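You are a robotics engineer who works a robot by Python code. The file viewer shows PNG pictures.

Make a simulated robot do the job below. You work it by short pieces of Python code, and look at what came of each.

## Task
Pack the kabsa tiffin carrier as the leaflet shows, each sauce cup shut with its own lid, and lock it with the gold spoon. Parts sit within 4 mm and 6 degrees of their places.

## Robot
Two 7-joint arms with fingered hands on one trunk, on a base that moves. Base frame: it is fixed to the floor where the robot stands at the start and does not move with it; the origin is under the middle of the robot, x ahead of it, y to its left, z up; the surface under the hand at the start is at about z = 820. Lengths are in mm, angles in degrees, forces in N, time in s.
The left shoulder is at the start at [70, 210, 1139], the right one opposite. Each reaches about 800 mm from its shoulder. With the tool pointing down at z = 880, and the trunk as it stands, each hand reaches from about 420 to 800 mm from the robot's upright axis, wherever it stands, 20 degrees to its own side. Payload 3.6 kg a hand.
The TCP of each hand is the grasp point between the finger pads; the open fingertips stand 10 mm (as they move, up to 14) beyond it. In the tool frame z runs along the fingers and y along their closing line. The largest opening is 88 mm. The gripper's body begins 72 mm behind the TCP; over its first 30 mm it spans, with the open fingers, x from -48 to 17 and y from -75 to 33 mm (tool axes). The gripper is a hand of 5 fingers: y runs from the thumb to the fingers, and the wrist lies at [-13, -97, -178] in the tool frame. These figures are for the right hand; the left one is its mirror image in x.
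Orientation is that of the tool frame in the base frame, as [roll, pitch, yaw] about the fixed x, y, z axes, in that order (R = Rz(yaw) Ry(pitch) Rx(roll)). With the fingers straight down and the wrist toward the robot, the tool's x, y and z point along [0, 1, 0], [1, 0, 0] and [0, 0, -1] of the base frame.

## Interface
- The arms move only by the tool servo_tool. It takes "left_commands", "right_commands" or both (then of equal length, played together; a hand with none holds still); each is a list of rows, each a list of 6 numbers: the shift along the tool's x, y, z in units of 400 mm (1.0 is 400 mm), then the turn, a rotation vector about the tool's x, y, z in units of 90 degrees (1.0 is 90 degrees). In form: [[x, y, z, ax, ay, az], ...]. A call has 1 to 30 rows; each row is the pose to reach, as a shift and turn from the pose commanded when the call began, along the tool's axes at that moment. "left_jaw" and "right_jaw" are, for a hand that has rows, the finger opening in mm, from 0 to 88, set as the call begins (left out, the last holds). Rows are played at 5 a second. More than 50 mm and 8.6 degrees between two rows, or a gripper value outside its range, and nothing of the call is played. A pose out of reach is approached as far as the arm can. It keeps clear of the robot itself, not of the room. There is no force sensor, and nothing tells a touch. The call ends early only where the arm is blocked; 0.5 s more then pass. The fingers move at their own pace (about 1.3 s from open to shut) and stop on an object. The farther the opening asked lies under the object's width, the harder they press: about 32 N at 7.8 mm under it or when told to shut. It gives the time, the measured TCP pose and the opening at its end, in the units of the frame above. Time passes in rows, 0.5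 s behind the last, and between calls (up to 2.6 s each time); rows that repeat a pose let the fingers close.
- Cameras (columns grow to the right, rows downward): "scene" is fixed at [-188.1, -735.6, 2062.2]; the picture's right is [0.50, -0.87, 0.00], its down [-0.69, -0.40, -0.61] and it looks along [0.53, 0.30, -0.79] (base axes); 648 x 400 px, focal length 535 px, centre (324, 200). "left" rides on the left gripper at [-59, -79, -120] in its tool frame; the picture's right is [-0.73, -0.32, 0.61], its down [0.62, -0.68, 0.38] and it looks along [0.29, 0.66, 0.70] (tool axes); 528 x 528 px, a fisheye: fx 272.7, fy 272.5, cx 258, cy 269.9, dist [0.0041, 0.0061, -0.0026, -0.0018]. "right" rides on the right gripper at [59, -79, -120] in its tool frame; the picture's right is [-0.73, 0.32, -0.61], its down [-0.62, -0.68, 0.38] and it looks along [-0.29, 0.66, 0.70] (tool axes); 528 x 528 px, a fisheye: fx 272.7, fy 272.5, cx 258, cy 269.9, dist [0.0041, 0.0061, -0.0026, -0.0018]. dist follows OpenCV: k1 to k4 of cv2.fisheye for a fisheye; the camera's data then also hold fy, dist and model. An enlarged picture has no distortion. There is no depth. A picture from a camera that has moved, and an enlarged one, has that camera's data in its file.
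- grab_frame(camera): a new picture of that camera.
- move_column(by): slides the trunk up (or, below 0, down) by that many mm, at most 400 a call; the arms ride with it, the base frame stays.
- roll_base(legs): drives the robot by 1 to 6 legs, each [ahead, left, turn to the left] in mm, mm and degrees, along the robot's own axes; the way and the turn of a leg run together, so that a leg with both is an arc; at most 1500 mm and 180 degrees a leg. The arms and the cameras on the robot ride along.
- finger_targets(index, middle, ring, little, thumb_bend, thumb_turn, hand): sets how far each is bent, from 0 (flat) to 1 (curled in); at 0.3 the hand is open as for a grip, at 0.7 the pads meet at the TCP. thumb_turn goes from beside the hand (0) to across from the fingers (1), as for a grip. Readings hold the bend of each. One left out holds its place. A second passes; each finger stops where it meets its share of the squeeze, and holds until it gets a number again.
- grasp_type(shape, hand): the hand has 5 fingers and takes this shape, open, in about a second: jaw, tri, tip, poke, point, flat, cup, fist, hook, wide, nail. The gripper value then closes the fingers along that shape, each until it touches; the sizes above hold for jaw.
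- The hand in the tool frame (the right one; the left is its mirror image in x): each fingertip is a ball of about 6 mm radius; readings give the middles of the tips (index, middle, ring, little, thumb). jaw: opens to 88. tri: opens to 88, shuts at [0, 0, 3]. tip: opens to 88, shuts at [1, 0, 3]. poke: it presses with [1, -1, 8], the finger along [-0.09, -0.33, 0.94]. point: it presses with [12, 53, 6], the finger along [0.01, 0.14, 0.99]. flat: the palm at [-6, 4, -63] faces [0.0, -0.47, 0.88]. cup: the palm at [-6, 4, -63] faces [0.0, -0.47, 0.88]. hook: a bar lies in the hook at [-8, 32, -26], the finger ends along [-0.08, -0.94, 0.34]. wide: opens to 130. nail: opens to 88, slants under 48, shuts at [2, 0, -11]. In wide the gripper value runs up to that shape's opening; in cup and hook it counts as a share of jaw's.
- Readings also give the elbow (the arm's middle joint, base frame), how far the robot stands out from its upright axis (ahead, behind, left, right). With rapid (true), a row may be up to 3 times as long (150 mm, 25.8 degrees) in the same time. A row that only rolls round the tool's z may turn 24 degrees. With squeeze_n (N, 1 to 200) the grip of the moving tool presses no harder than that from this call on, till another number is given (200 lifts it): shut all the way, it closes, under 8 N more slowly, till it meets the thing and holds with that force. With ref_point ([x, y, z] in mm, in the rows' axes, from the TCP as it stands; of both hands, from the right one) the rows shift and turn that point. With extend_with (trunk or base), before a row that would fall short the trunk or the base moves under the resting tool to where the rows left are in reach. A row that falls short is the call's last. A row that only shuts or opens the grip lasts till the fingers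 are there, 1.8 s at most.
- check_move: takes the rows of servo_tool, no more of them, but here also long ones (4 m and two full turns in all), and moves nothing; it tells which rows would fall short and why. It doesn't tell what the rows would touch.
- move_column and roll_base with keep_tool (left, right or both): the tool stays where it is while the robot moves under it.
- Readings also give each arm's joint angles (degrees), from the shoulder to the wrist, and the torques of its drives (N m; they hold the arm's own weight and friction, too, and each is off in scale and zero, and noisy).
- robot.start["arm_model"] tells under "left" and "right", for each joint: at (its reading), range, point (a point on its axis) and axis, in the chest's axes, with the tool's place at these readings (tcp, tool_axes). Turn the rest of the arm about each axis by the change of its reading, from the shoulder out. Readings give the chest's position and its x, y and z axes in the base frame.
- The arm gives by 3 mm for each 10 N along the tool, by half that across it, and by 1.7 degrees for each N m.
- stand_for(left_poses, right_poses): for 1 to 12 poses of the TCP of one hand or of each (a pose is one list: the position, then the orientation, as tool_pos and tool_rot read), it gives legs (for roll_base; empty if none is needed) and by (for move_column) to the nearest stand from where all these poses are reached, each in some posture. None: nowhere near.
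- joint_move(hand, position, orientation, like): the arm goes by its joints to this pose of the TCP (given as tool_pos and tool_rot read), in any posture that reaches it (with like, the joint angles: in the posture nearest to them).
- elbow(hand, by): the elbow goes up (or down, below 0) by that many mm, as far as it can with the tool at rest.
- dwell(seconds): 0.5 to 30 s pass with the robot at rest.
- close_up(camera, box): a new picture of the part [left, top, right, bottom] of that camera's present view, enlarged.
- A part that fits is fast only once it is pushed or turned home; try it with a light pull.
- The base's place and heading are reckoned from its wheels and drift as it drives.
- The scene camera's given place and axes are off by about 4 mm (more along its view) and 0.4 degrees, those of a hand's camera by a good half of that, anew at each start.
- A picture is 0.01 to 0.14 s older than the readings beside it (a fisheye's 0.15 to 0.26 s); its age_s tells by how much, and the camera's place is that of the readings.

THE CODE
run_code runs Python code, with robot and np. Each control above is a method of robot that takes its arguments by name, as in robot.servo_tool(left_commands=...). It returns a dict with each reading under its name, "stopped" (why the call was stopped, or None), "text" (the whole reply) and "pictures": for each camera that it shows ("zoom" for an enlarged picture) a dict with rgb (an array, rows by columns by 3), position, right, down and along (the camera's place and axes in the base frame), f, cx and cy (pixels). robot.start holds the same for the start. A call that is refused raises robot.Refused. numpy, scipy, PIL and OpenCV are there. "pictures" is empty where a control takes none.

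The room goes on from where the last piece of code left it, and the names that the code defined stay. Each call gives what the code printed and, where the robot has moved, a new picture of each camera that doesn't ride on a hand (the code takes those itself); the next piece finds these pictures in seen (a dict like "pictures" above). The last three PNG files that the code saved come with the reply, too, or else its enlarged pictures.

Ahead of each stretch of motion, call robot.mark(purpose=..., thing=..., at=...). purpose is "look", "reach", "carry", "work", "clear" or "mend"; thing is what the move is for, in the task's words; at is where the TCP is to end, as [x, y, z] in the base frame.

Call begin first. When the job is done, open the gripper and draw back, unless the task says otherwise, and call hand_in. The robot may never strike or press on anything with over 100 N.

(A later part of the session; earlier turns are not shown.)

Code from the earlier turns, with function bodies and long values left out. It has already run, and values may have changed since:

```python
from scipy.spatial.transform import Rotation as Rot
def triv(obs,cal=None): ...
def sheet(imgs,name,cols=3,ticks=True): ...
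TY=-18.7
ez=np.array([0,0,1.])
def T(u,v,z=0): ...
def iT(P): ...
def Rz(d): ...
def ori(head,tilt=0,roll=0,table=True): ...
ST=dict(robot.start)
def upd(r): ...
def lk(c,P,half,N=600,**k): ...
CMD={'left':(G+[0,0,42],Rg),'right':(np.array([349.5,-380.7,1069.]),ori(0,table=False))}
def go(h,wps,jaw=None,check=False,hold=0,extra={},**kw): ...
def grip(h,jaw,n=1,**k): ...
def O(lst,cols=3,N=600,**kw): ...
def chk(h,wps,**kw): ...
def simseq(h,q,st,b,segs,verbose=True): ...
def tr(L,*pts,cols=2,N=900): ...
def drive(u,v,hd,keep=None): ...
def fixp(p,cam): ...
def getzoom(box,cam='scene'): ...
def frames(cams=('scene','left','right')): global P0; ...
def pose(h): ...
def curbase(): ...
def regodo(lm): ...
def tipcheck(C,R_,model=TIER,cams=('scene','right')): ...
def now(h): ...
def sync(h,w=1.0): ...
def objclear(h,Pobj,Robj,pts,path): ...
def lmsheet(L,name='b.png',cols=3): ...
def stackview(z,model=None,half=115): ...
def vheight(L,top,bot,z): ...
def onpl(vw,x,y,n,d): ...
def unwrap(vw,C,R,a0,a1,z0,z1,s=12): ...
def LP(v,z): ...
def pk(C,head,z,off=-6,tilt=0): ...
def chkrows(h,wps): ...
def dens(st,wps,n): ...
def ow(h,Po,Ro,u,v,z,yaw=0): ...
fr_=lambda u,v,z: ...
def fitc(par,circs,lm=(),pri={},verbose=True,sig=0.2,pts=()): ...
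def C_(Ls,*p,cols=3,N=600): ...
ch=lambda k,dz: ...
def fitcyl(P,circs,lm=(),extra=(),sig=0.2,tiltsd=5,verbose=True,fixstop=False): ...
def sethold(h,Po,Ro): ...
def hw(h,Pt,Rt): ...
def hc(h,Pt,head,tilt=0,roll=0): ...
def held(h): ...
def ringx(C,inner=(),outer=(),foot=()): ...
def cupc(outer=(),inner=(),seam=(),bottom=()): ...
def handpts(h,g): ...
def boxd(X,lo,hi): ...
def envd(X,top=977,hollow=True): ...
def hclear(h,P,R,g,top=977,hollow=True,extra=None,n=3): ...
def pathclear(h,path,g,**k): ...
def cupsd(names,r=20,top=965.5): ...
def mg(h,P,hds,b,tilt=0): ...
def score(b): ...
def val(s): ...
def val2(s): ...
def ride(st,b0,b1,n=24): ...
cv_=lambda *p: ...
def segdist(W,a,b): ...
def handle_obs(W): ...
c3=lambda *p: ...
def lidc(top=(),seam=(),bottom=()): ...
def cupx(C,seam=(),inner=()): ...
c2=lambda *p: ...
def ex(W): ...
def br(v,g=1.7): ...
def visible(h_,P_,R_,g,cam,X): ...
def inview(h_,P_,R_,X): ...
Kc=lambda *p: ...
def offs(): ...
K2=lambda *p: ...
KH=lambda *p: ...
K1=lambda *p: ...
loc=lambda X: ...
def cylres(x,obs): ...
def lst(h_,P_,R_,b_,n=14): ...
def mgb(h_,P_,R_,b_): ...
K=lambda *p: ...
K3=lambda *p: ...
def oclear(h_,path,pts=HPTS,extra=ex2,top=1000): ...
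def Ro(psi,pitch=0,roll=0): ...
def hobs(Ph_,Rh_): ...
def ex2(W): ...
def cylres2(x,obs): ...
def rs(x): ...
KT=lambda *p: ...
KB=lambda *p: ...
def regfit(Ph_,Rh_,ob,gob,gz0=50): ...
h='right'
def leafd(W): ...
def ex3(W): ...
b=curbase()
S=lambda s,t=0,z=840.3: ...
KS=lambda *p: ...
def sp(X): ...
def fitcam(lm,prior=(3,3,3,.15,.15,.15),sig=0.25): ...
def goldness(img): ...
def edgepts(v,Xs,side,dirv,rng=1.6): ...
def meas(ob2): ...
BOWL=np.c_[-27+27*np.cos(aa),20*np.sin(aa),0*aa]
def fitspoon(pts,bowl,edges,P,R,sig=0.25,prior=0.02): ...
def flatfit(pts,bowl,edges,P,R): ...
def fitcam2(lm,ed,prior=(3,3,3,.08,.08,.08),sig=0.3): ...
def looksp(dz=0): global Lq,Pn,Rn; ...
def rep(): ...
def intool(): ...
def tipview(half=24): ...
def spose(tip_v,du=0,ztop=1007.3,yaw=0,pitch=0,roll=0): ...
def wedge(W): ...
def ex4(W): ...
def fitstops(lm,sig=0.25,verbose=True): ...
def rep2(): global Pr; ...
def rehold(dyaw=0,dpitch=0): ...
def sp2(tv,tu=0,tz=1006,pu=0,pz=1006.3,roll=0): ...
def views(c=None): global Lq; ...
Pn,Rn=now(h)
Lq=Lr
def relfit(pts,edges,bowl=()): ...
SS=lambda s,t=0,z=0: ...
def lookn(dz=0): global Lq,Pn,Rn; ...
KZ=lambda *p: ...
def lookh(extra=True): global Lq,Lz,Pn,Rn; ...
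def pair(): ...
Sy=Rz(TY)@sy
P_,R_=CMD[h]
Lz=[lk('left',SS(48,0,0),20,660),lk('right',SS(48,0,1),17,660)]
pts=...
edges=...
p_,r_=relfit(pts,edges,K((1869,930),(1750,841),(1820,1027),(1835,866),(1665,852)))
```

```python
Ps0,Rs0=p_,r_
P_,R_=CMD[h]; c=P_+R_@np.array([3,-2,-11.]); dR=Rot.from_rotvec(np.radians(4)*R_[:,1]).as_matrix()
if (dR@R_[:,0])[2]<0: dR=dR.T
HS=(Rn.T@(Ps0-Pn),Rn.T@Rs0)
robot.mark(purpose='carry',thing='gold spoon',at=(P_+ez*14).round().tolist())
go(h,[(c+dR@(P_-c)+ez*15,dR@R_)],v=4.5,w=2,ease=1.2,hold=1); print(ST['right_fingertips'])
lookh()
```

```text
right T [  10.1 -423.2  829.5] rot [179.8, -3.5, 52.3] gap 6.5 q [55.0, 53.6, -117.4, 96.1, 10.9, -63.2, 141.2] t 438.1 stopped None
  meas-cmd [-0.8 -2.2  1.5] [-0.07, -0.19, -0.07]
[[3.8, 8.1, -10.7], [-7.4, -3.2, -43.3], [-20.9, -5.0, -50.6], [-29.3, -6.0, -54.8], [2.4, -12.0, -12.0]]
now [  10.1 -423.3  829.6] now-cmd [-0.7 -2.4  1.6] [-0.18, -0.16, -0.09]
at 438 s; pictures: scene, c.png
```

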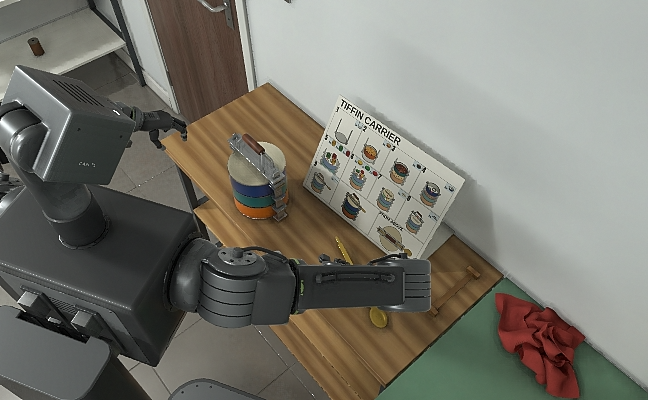

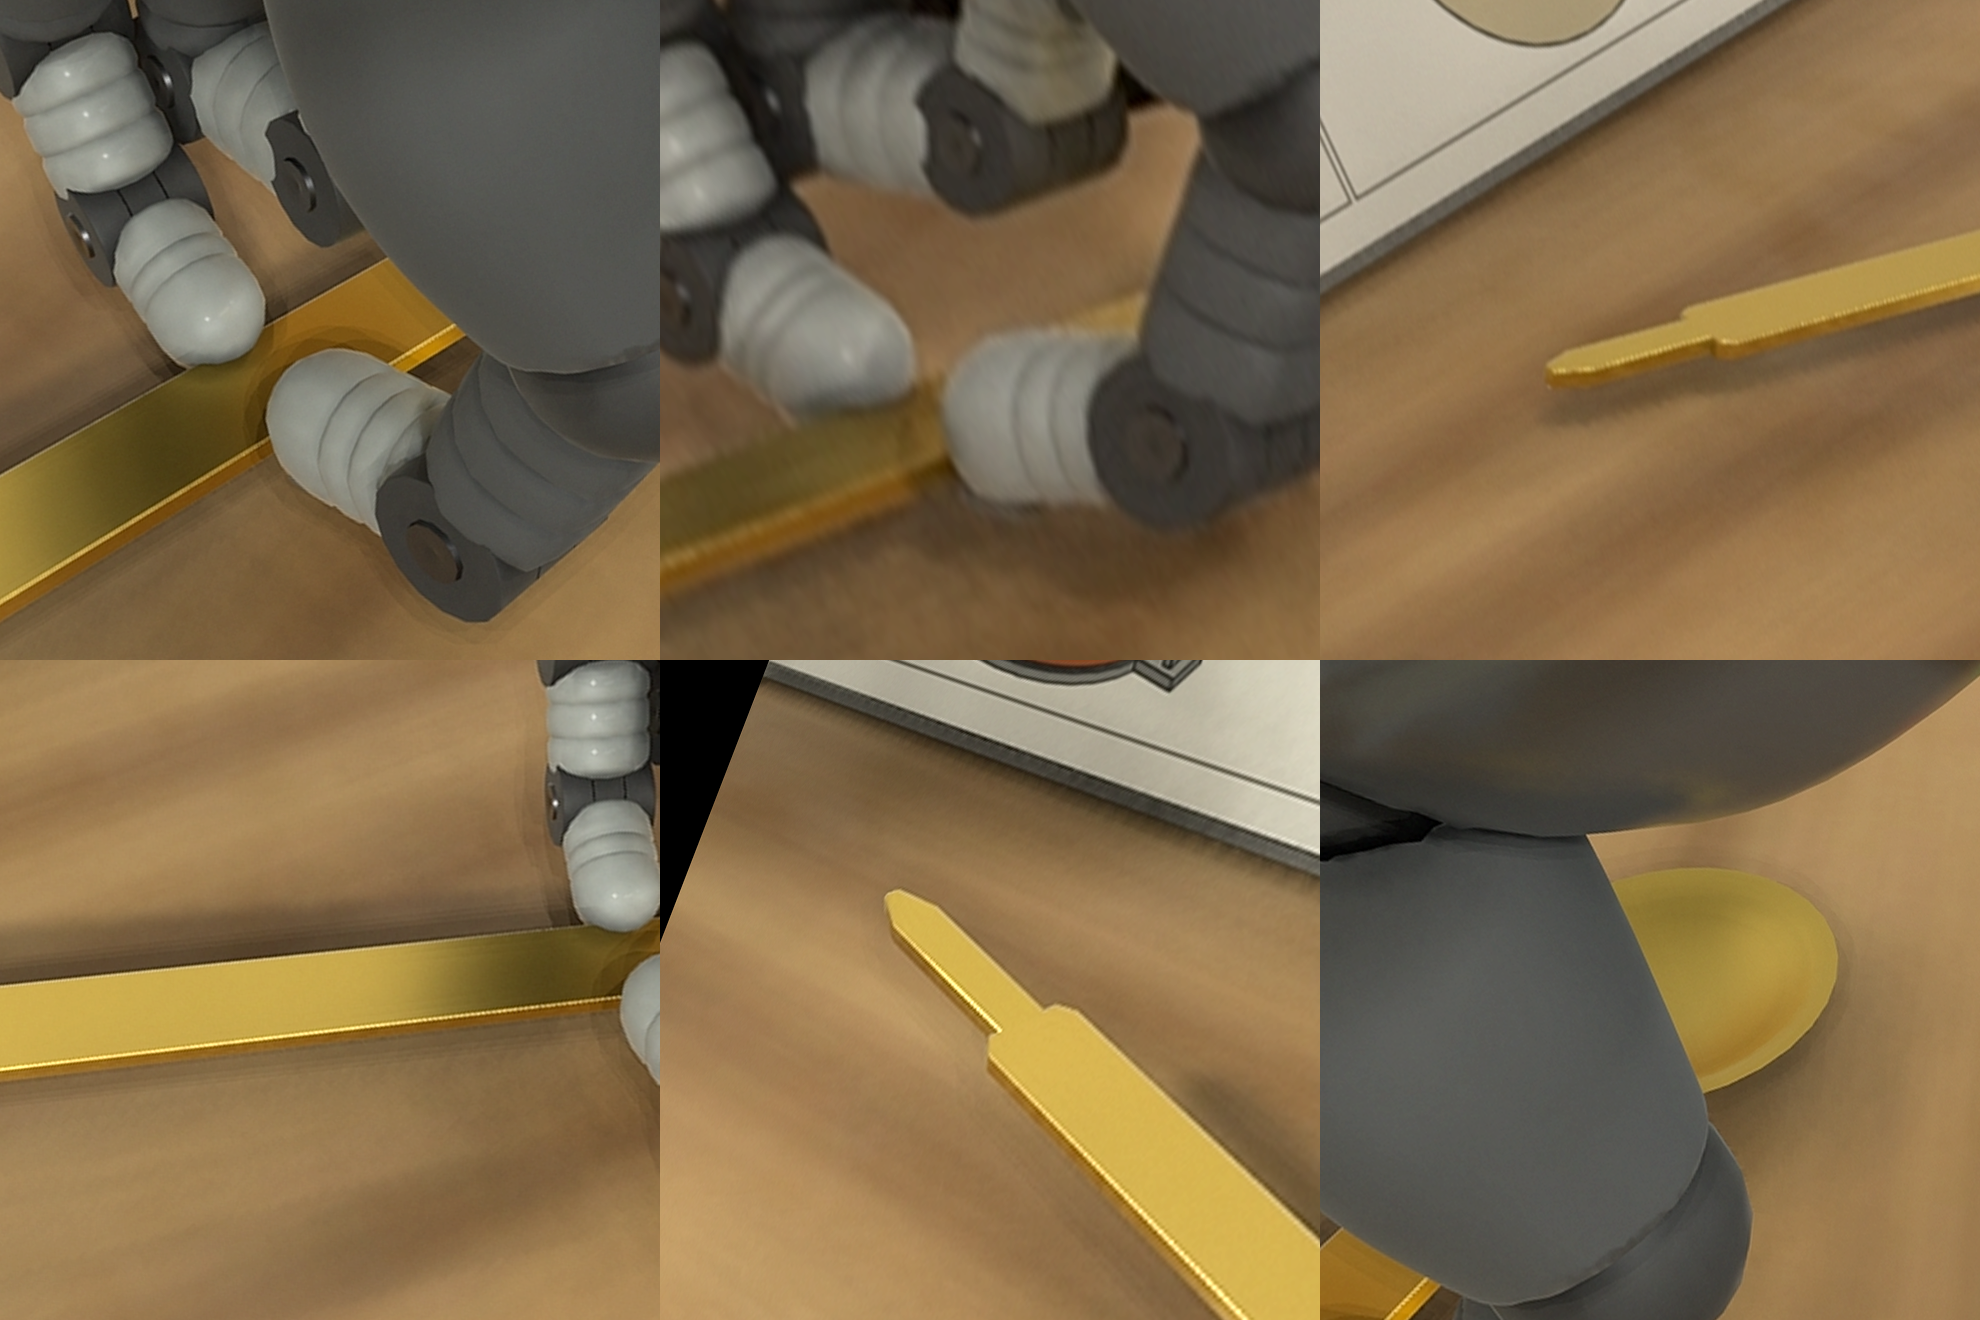

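```python
pts=O(Lq,N=660,tip=[(893,892)],sL=[(987,1037)],sR=[(1059,1005)],cL=[(989,1058)],cR=[(1079,1011)],bL=[(1002,1030)],bR=[(1045,1010)])
bowl=K((1838,962),(1720,867),(1800,893),(1790,1055),(1640,877),(1730,1087))
edges=[((-5.8,-0.1),o) for o in K((0,474),(185,371),(388,258),(0,985),(575,925))]+[((5.8,-2.4),o) for o in K((0,620),(272,456),(0,1081),(620,1009))]
p,r=HS; Ps,Rs=fitspoon(pts,bowl,edges,Pn+Rn@p,Rn@r)
print('tips in spoon',[(Rs.T@(Pn+Rn@f-Ps)).round(1).tolist() for f in np.array(ST['right_fingertips'])[[0,4]]]); HS=intool()
def pair():
    frames(['right','left']); Pn_,Rn_=now(h); p,r=HS; SH=lambda s,t=0,z=0:Pn_+Rn_@(p+r@np.array([s,t,z],float))
    return [lk('right',SH(210),24,660),lk('right',SH(50,0,1),16,660),lk('right',SH(-30,0,0),32,660)]
A=pair(); upd(robot.dwell(seconds=3)); B=pair(); print(ST['right_fingertips'])
sheet([br(v,1.4) for v in A+B],'c.png')
```

```text
neck [  -6.  -468.3  836.6] tip [  59.3 -254.5  853.6] roll,pitch,yaw [-1.7 -4.3 73. ] sd [0.3 0.5 0.3 0.4 0.6 0.1] 
 res [0.2, 0.1, 0.0, 0.1, -0.1, -0.2, 0.0, -0.2, 0.1, -0.0, -0.2, 0.1, 0.0, -0.0, -0.3, 0.3, 0.2, 0.2, -0.4, 0.2, -0.1, -0.0, 0.0, 0.0, -0.1, -0.2, 0.0, -0.0, -0.1]
tips in spoon [[50.7, -10.5, -0.2], [50.1, 9.6, 1.6]]
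in tool neck [-47.3  -0.5  -9.8] tip [176.8  -8.6 -13.6] rpy [-1.3 -1.   2.1]
now [  10.1 -423.3  829.6] now-cmd [-0.7 -2.4  1.6] [-0.18, -0.16, -0.09]
now [   9.9 -423.3  829.5] now-cmd [-0.9 -2.4  1.4] [-0.09, -0.15, -0.1]
[[3.0, 3.6, -12.6], [-7.6, -2.1, -49.0], [-20.8, -2.6, -54.3], [-30.4, -4.2, -59.0], [3.9, -12.1, -9.2]]
at 441 s; pictures: scene, c.png
```

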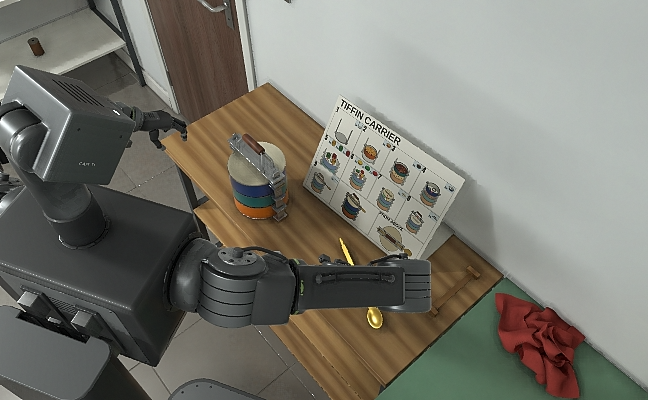

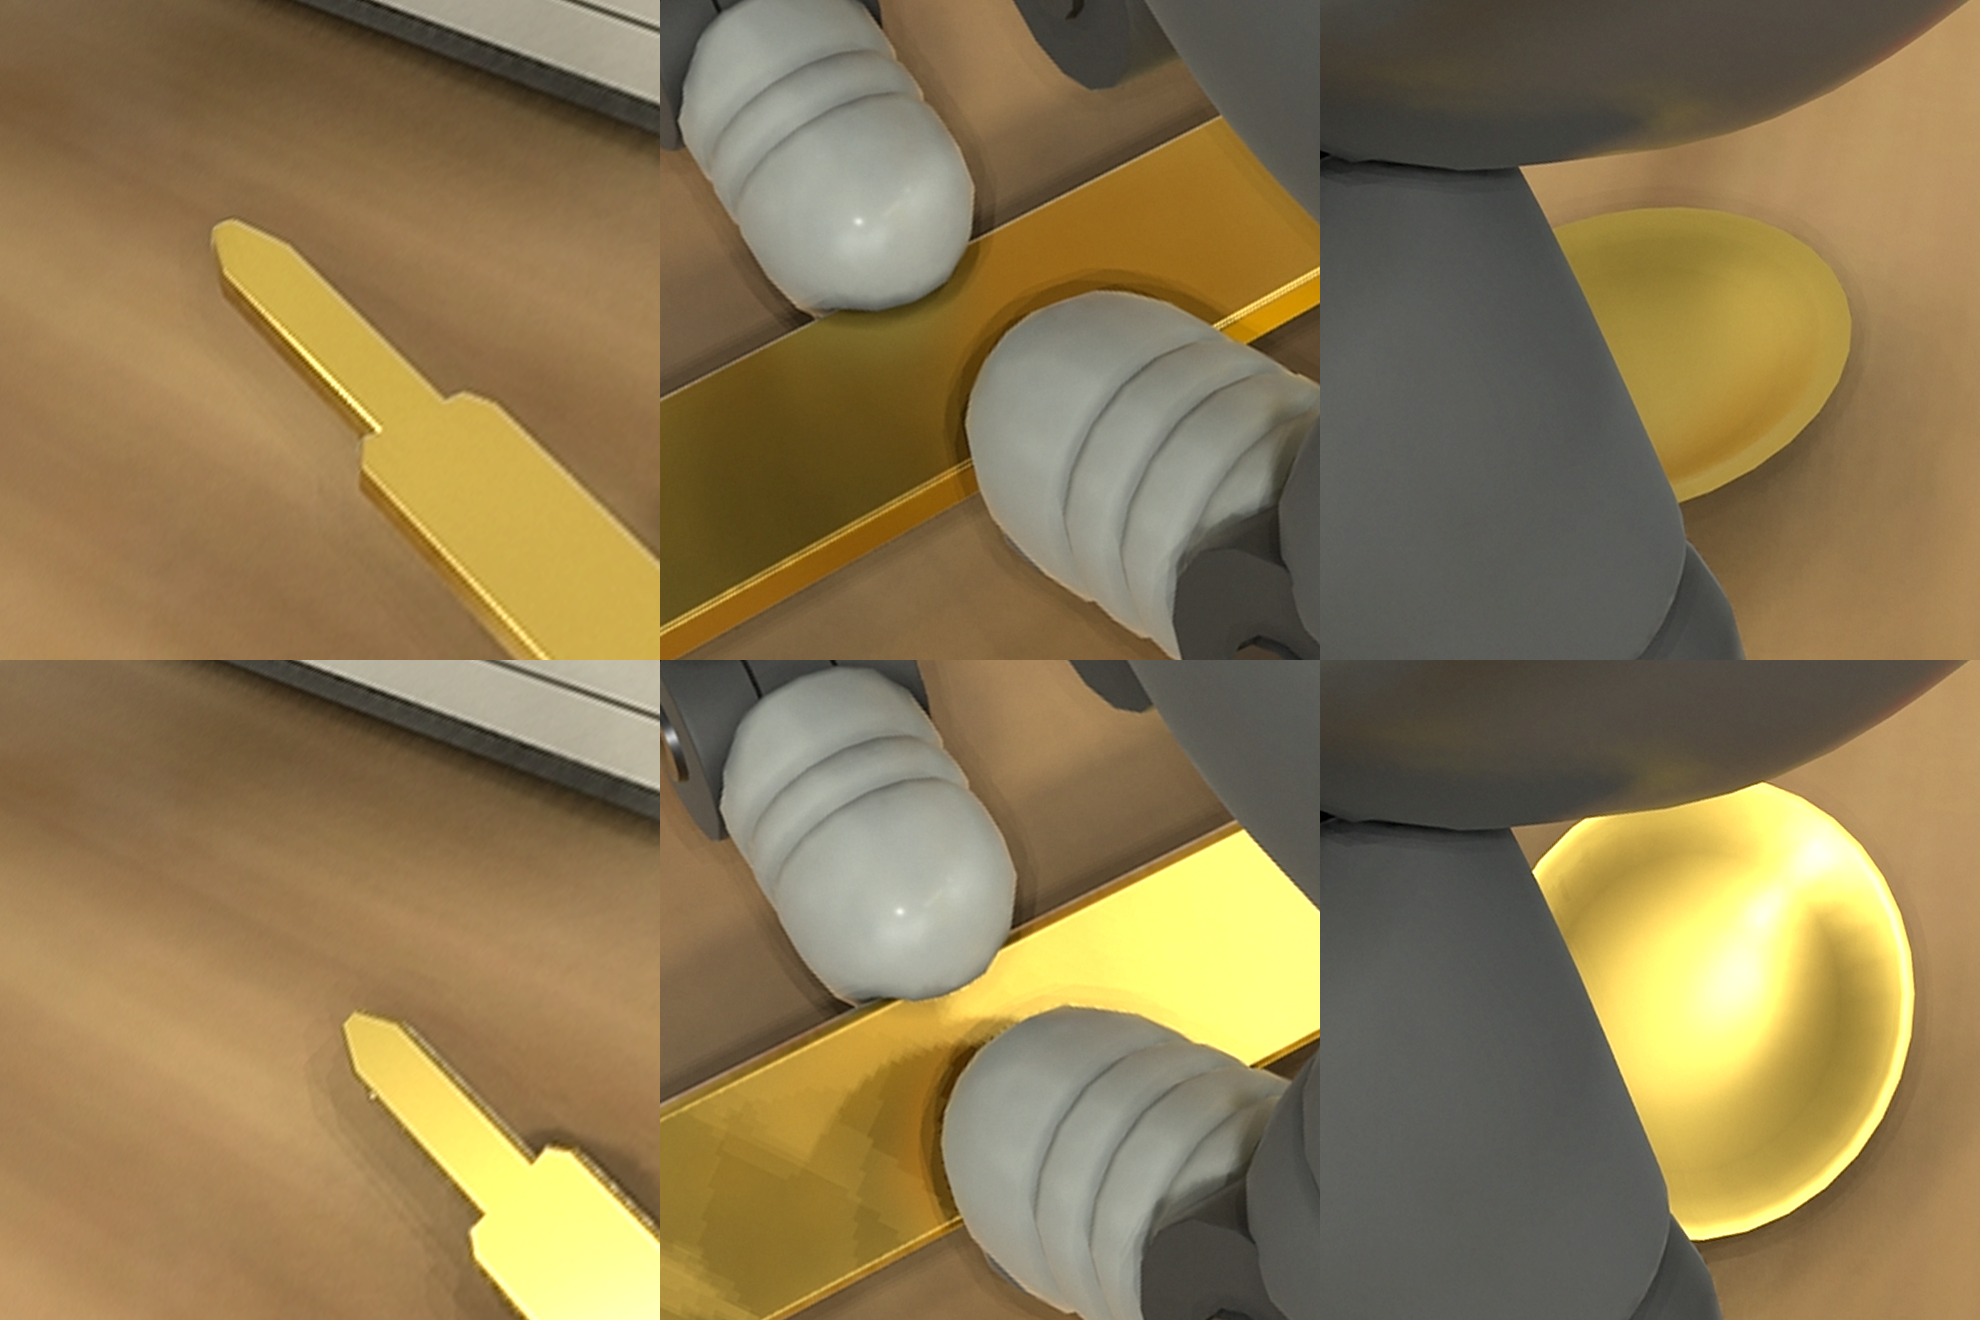

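```python
lookh()
```

```text
now [   9.9 -423.3  829.5] now-cmd [-0.9 -2.4  1.4] [-0.09, -0.15, -0.1]
at 441 s; pictures: c.png
```

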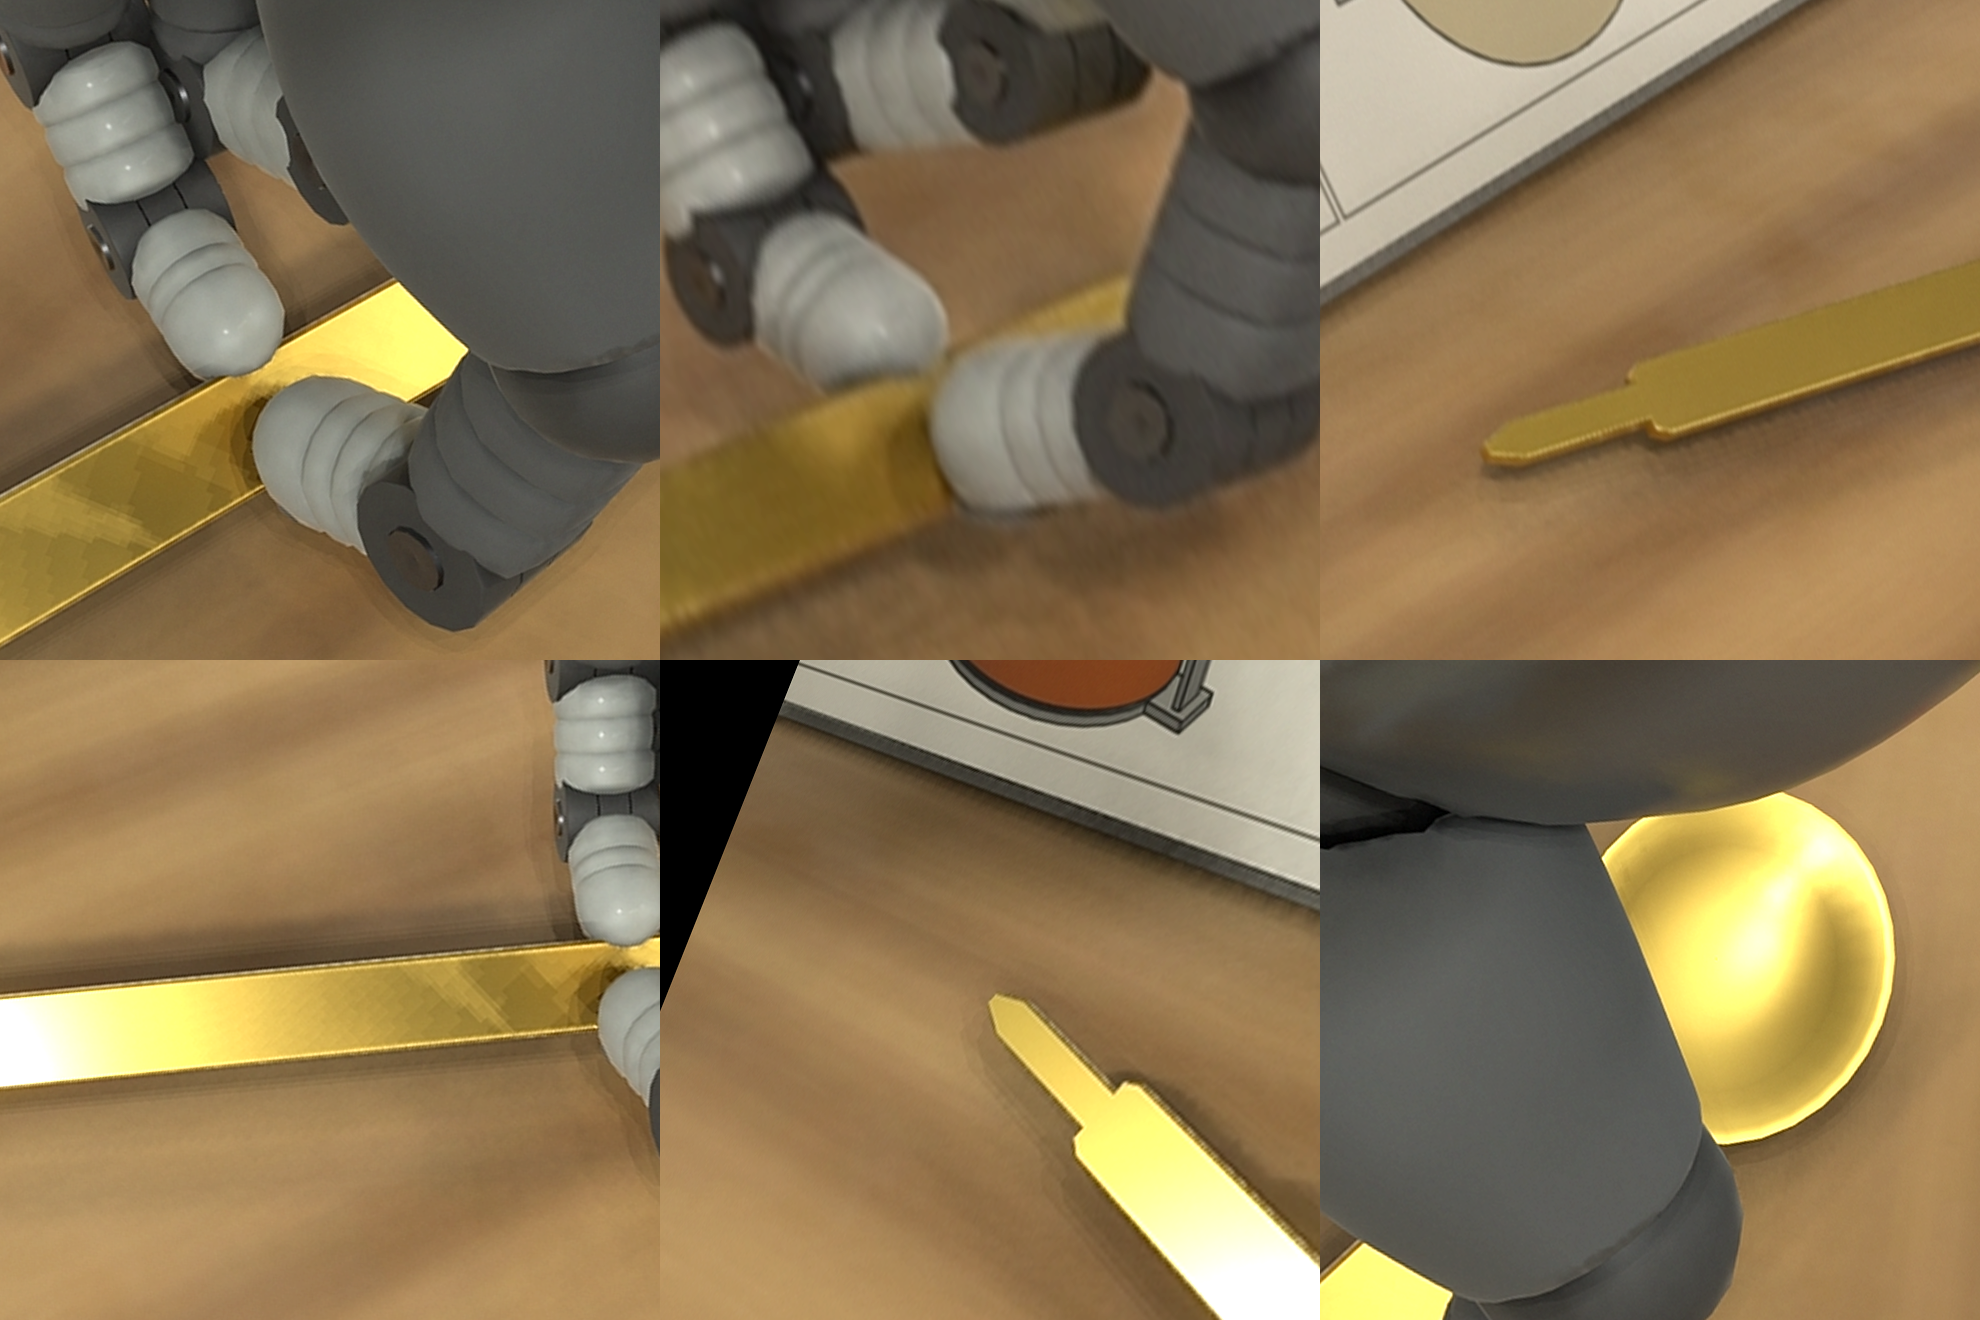

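```python
pts=O(Lq,N=660,tip=[(993,998)],sL=[(1073,1137)],sR=[(1124,1083)],cL=[(1077,1156)],cR=[(1141,1085)],bL=[(1083,1127)],bR=[(1114,1093)])
bowl=K((1895,955),(1785,793),(1860,850),(1850,1075),(1625,835),(1730,1143))
edges=[((-5.8,0),o) for o in K((0,498),(190,397),(398,284),(0,998),(580,944))]+[((5.8,0),o) for o in K((0,645),(262,487),(0,1087),(597,1028))]
p,r=HS; Ps,Rs=fitspoon(pts,bowl,edges,Pn+Rn@p,Rn@r@Rot.from_euler('x',-35,degrees=True).as_matrix())
print('tips in spoon',[(Rs.T@(Pn+Rn@f-Ps)).round(1).tolist() for f in np.array(ST['right_fingertips'])[[0,4]]]); HS=intool()
print('lowest bowl',min((Ps+Rs@q)[2] for q in BOWL))
A=pair(); upd(robot.dwell(seconds=3)); B=pair(); print(ST['right_fingertips'])
sheet([br(v,1.2) for v in A+B],'c.png')
```

```text
neck [ -12.8 -464.7  839.8] tip [  71.6 -257.   834.1] roll,pitch,yaw [-41.8   1.5  67.9] sd [0.3 0.6 0.3 0.8 1.  0.2] 
 res [0.1, 0.1, 0.1, 0.2, -0.0, -0.3, -0.1, 0.3, 0.1, -0.2, -0.0, 0.1, 0.1, -0.2, 0.3, -0.0, 0.0, -0.2, -0.1, 0.1, -0.0, 0.3, 0.5, 0.2, 0.2, -0.2, -0.5, -0.2, -0.5]
tips in spoon [[49.2, -9.1, -3.2], [49.6, 4.9, 4.8]]
in tool neck [-45.8  -7.9 -13.2] tip [177.3   3.8   6.1] rpy [-41.8   4.9  -3. ]
lowest bowl 827.1852310699189
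now [   9.9 -423.3  829.5] now-cmd [-0.9 -2.4  1.4] [-0.09, -0.15, -0.1]
now [   9.9 -423.3  829.5] now-cmd [-0.9 -2.4  1.4] [-0.08, -0.14, -0.11]
[[2.3, 7.1, -8.8], [-7.6, -2.1, -49.0], [-20.8, -2.6, -54.3], [-30.4, -4.2, -59.0], [2.7, -10.3, -11.0]]
at 444 s; pictures: scene, c.png
```

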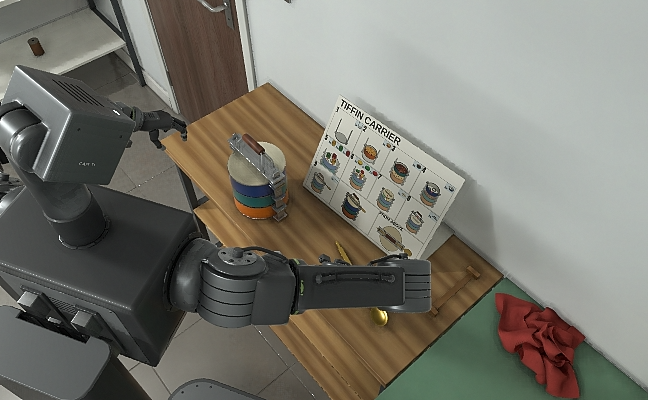

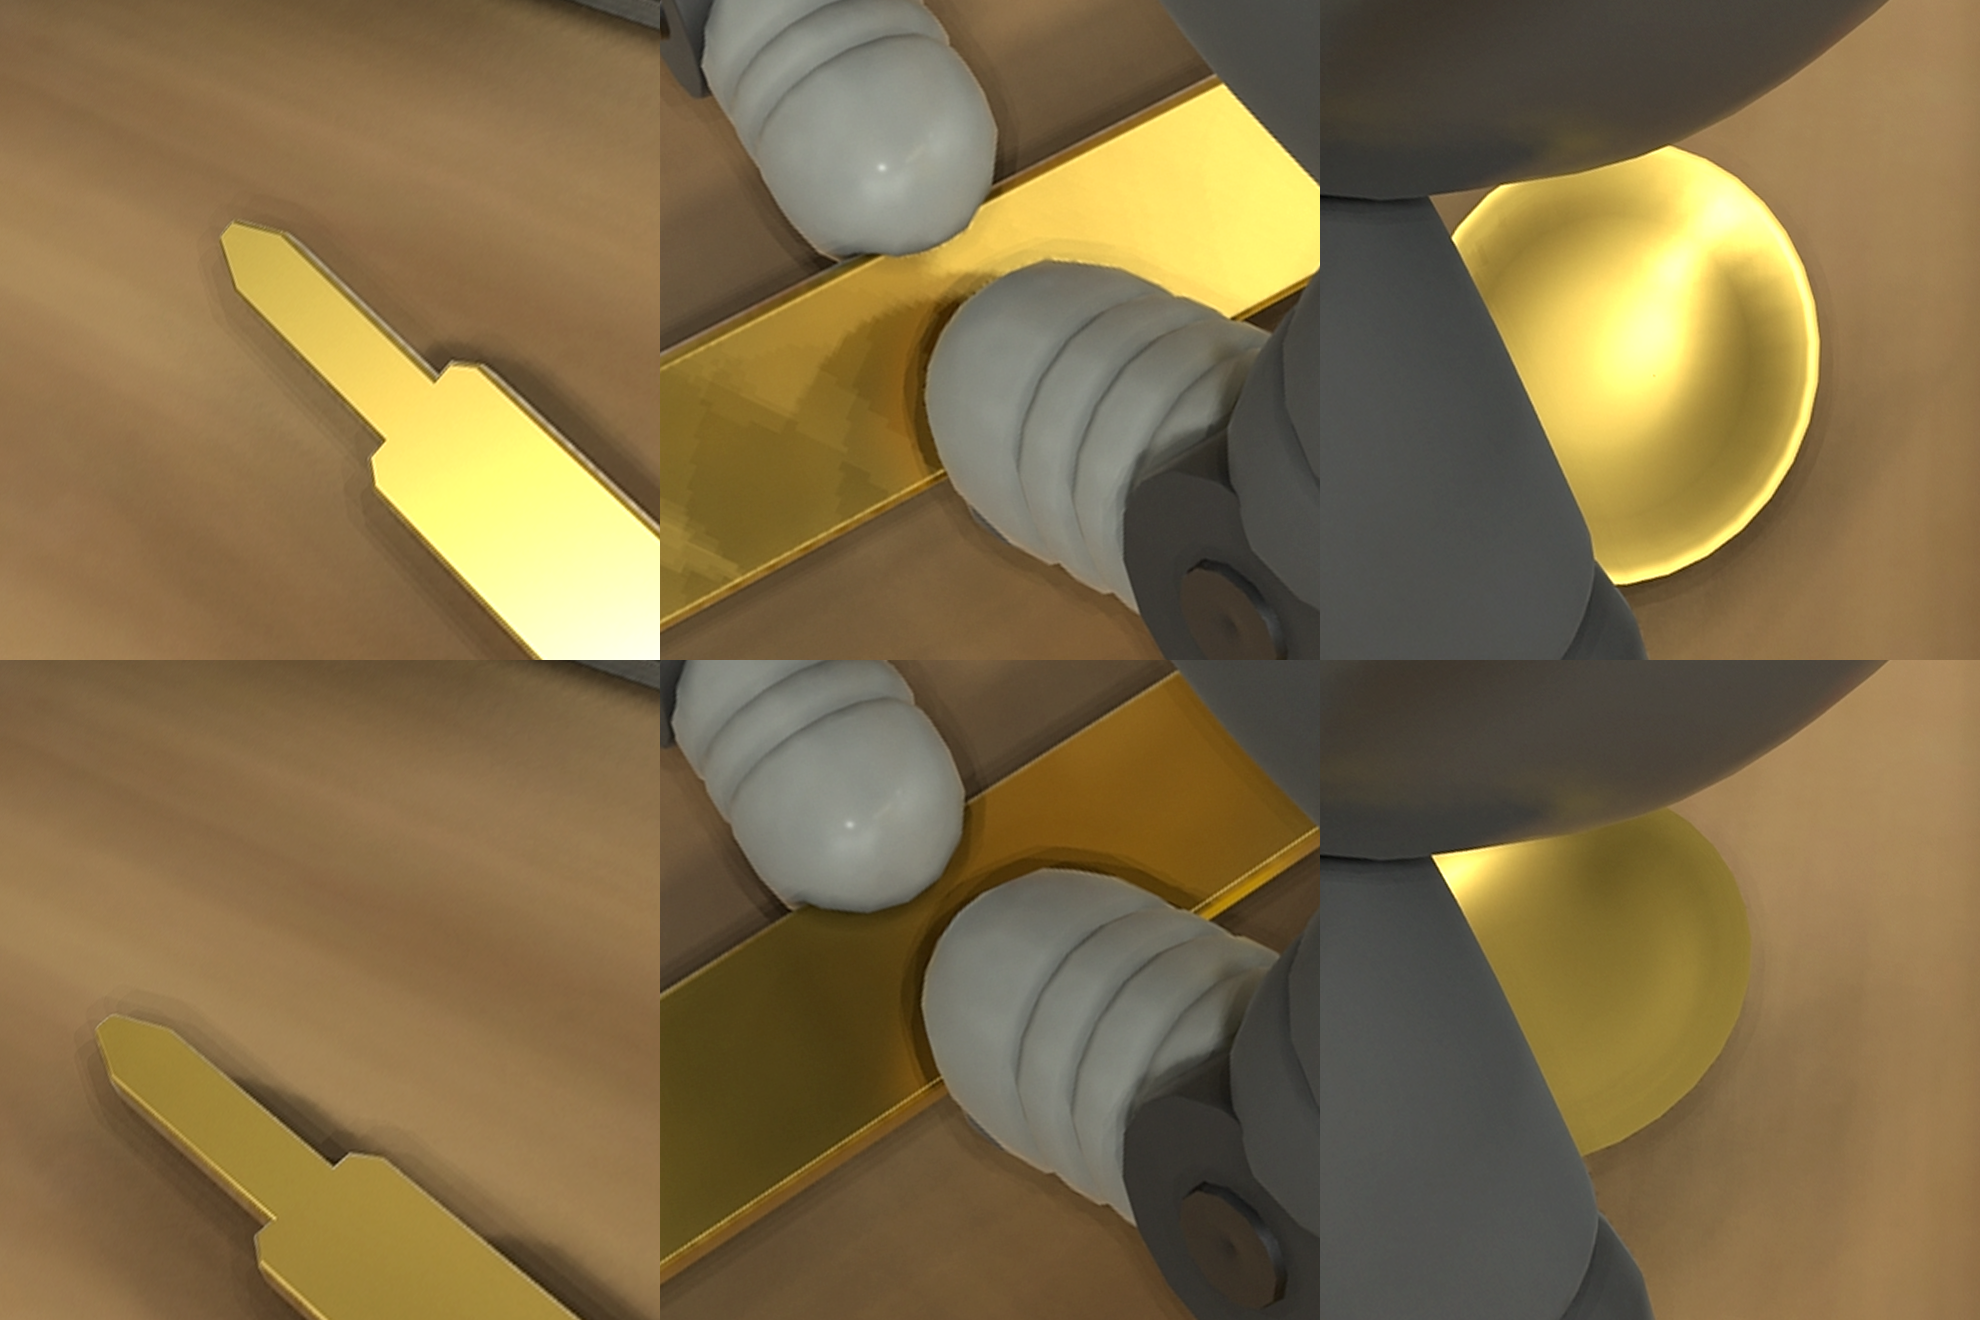

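```python
def trio():
    frames(['right','left']); Pn_,Rn_=pose(h); p,r=HS; SH=lambda s,t=0,z=0:Pn_+Rn_@(p+r@np.array([s,t,z],float))
    return [lk('right',SH(205,5,-5),36,495),lk('right',SH(50,0,1),16,495),lk('left',SH(50,0,0),20,495),lk('left',SH(205,5,-5),40,495)]
Ls_=trio()
for i in range(3):
    upd(robot.dwell(seconds=1)); print(ST['time'],np.array(ST['right_fingertips'])[[0,4]].tolist(),ST['right_finger_gap'],ST['right_bend']); Ls_+=trio()
sheet([br(v,1.3) for v in Ls_],'c.png',cols=4)
```

```text
445.1 [[2.3, 7.1, -8.8], [2.7, -10.3, -11.0]] 0.2 [0.74, 1.0, 1.0, 1.0, 0.5, 1.0]
446.1 [[2.3, 7.1, -8.8], [2.7, -10.3, -11.0]] 0.2 [0.74, 1.0, 1.0, 1.0, 0.5, 1.0]
447.1 [[2.3, 7.1, -8.8], [2.7, -10.3, -11.0]] 0.2 [0.74, 1.0, 1.0, 1.0, 0.5, 1.0]
at 447 s; pictures: scene, c.png
```

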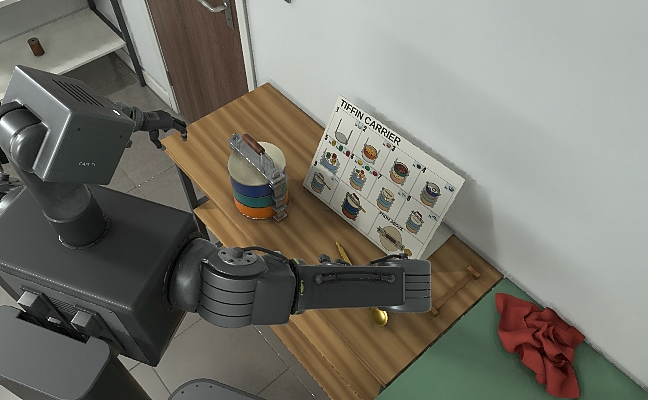

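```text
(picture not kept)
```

```python
HS=(HS[0]+[0,3,1],Rot.from_euler('xyz',[-18,-7,-1],degrees=True).as_matrix()@np.diag([1.,-1,-1]))
lookh()
```

```text
now [   9.9 -423.3  829.5] now-cmd [-0.9 -2.4  1.4] [-0.08, -0.15, -0.11]
at 447 s; pictures: c.png
```

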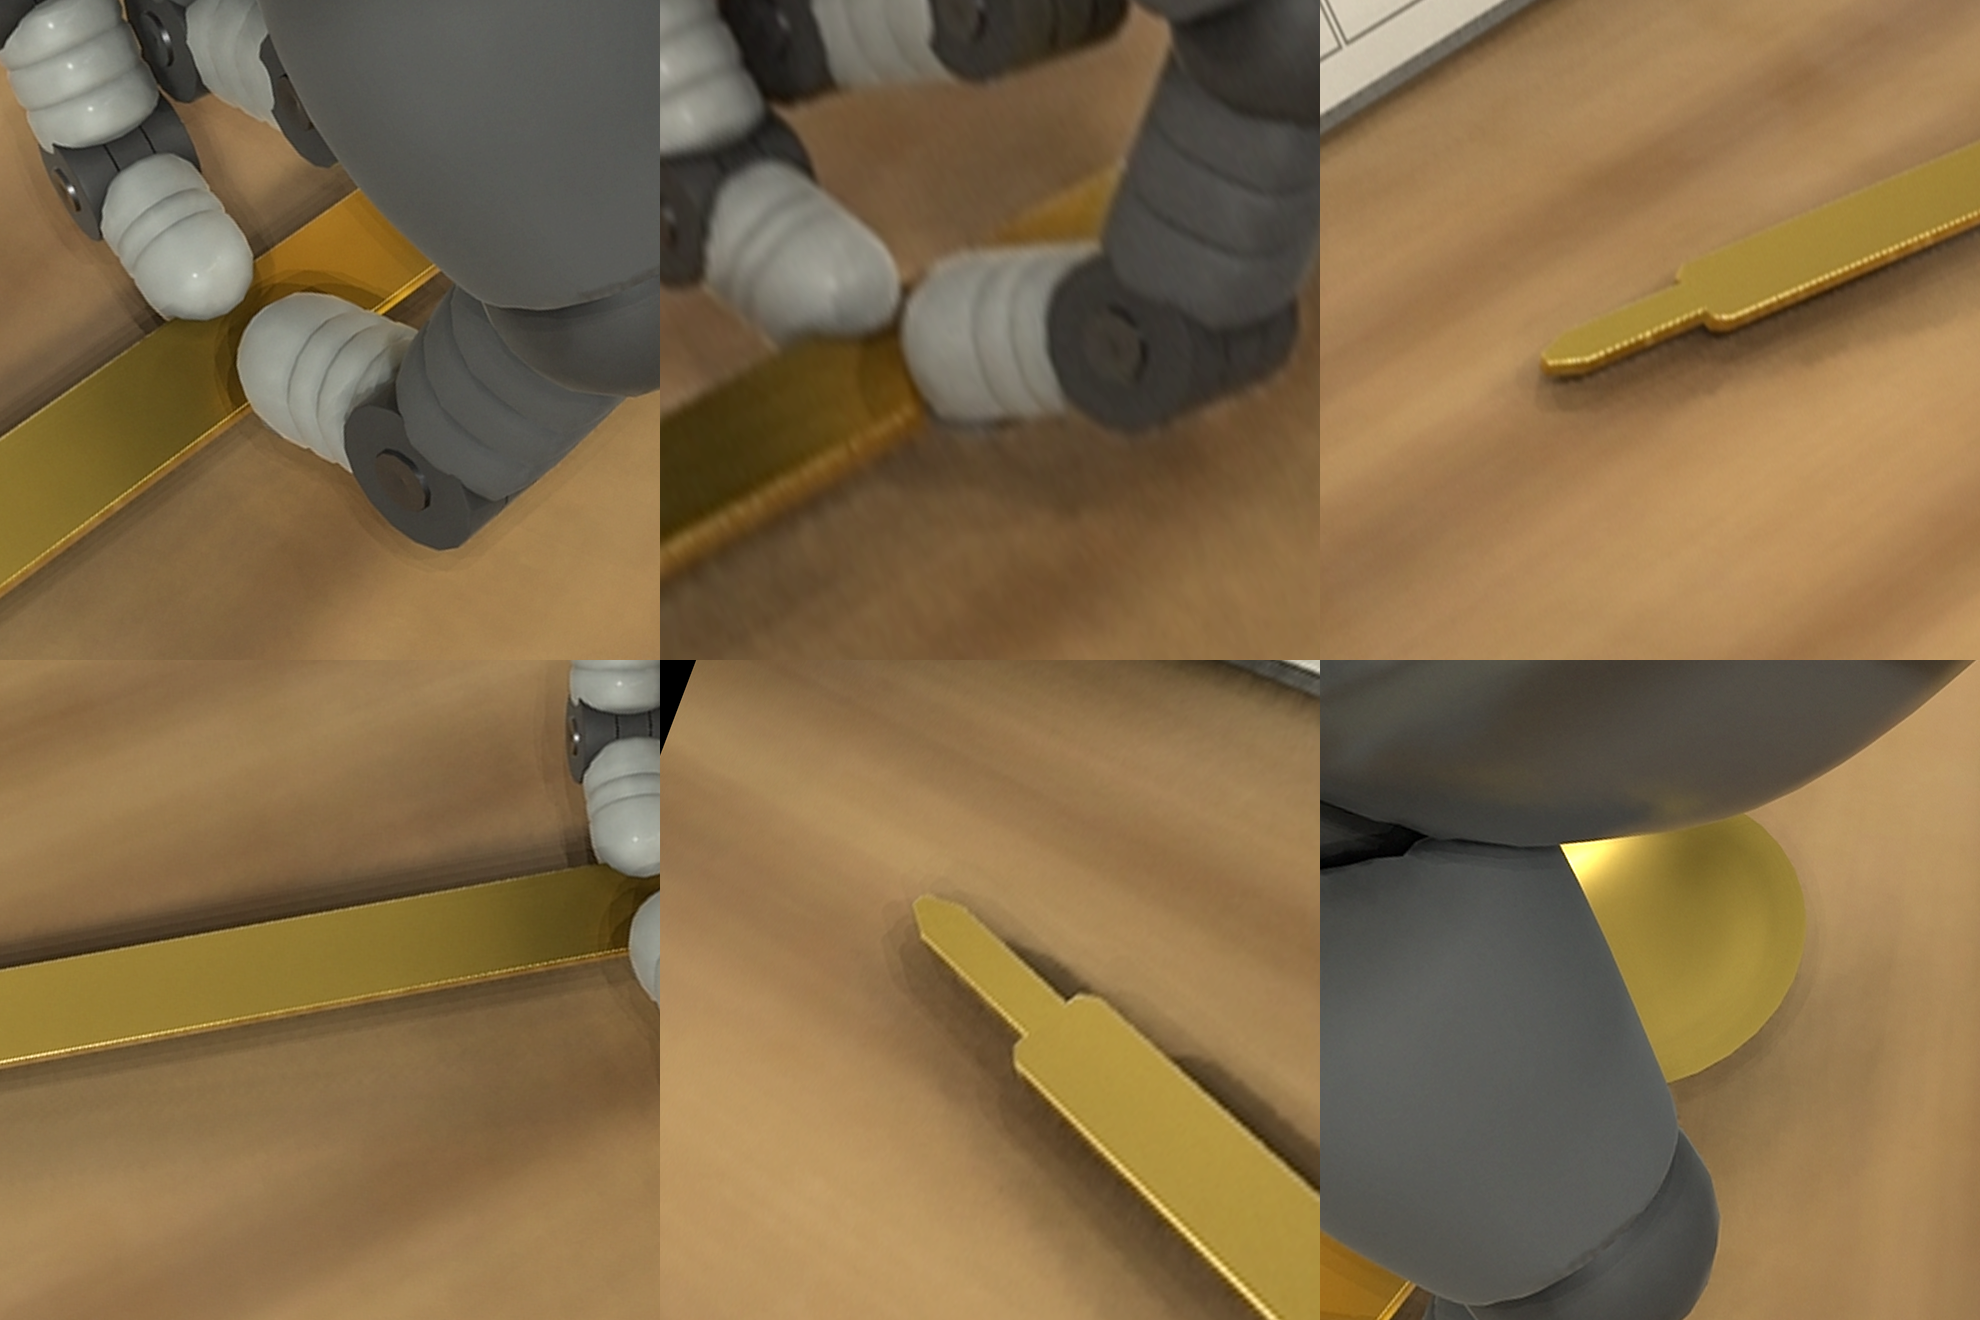

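```python
pts=O(Lq,N=660,tip=[(920,899)],sL=[(1013,1045)],sR=[(1080,994)],cL=[(1016,1066)],cR=[(1101,998)],bL=[(1027,1035)],bR=[(1067,1003)])
bowl=K((1805,915),(1745,812),(1788,855),(1770,1018),(1720,1063),(1675,1080))
edges=[((-5.8,-0.1),o) for o in K((0,437),(165,322),(357,189),(0,969),(595,864))]+[((5.8,-2.4),o) for o in K((0,599),(247,411),(0,1069),(630,953))]
p,r=HS; Ps,Rs=fitspoon(pts,bowl,edges,Pn+Rn@p,Rn@r)
print('tips in spoon',[(Rs.T@(Pn+Rn@f-Ps)).round(1).tolist() for f in np.array(ST['right_fingertips'])[[0,4]]]); HS=intool()
print('lowest', [round((Ps+Rs@q)[2],1) for q in ([224,1,-2.5],[219,3,-2.5],[197,5.8,-2.5])], 'left ray', iT(triv([K((920,899))[0],K((1543,357))[0]])[0]))
```

```text
neck [  -5.6 -468.   841.5] tip [  59.8 -254.   827.6] roll,pitch,yaw [-18.9   3.6  73. ] sd [0.3 0.6 0.3 0.8 1.2 0.2] 
 res [0.1, 0.2, 0.0, 0.1, -0.1, -0.1, -0.0, -0.0, 0.0, -0.1, -0.2, 0.1, 0.0, -0.0, -0.2, 0.1, 0.1, -0.1, 0.2, 0.1, 0.0, 0.0, 0.1, 0.1, 0.1, 0.1, -0.3, 0.1, -0.2]
tips in spoon [[48.9, -8.4, -2.9], [49.7, 7.3, 4.8]]
in tool neck [-46.5   0.  -14.9] tip [175.8  -8.3  12.5] rpy [-18.6   7.    2.1]
lowest [np.float64(824.9), np.float64(824.6), np.float64(825.0)] left ray [  59.  -254.4  828.2]
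at 447 s; pictures: none, as the robot has not moved
```

```python
sethold(h,Ps,Rs); SPc=49.3
c=Ps+Rs@[SPc,0,-1.25]; Rt=Rz(TY+80)@Rot.from_euler('y',-1,degrees=True).as_matrix()
w=hw(h,c+ez*10-Rt@[SPc,0,-1.25],Rt); print(chk(h,[w]))
robot.mark(purpose='carry',thing='gold spoon',at=w[0].round().tolist())
go(h,[w],v=5,w=3.5,ease=2,hold=1); print(ST['right_fingertips'])
A=pair(); upd(robot.dwell(seconds=2)); B=pair(); print(ST['right_fingertips'])
sheet([br(v,1.3) for v in A+B],'a.png'); lookh()
```

```text
in tool [-48.9  -0.2 -16.5] axis [ 0.1 -0.3 -0.9]
every row is in reach
right T [   9.5 -421.7  839.4] rot [-161.0, -6.7, 57.3] gap 0.6 q [63.2, 59.2, -120.9, 93.2, 32.7, -37.8, 120.2] t 449.2 stopped None
  meas-cmd [ 1.5 -2.2  1.3] [-0.34, -0.09, 0.14]
[[2.3, 7.1, -8.8], [-7.6, -2.1, -49.0], [-20.8, -2.6, -54.3], [-30.4, -4.2, -59.0], [2.7, -10.3, -11.0]]
now [   8.4 -421.8  839.6] now-cmd [ 0.5 -2.3  1.5] [-0.13, -0.18, -0.1]
now [   8.4 -421.9  839.2] now-cmd [ 0.5 -2.4  1. ] [-0.15, -0.18, -0.12]
[[3.0, 5.9, -9.3], [-7.6, -2.1, -49.0], [-20.8, -2.6, -54.3], [-30.4, -4.2, -59.0], [3.5, -11.6, -10.0]]
now [   8.4 -421.9  839.2] now-cmd [ 0.5 -2.4  1. ] [-0.15, -0.18, -0.12]
at 451 s; pictures: scene, a.png, c.png
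```

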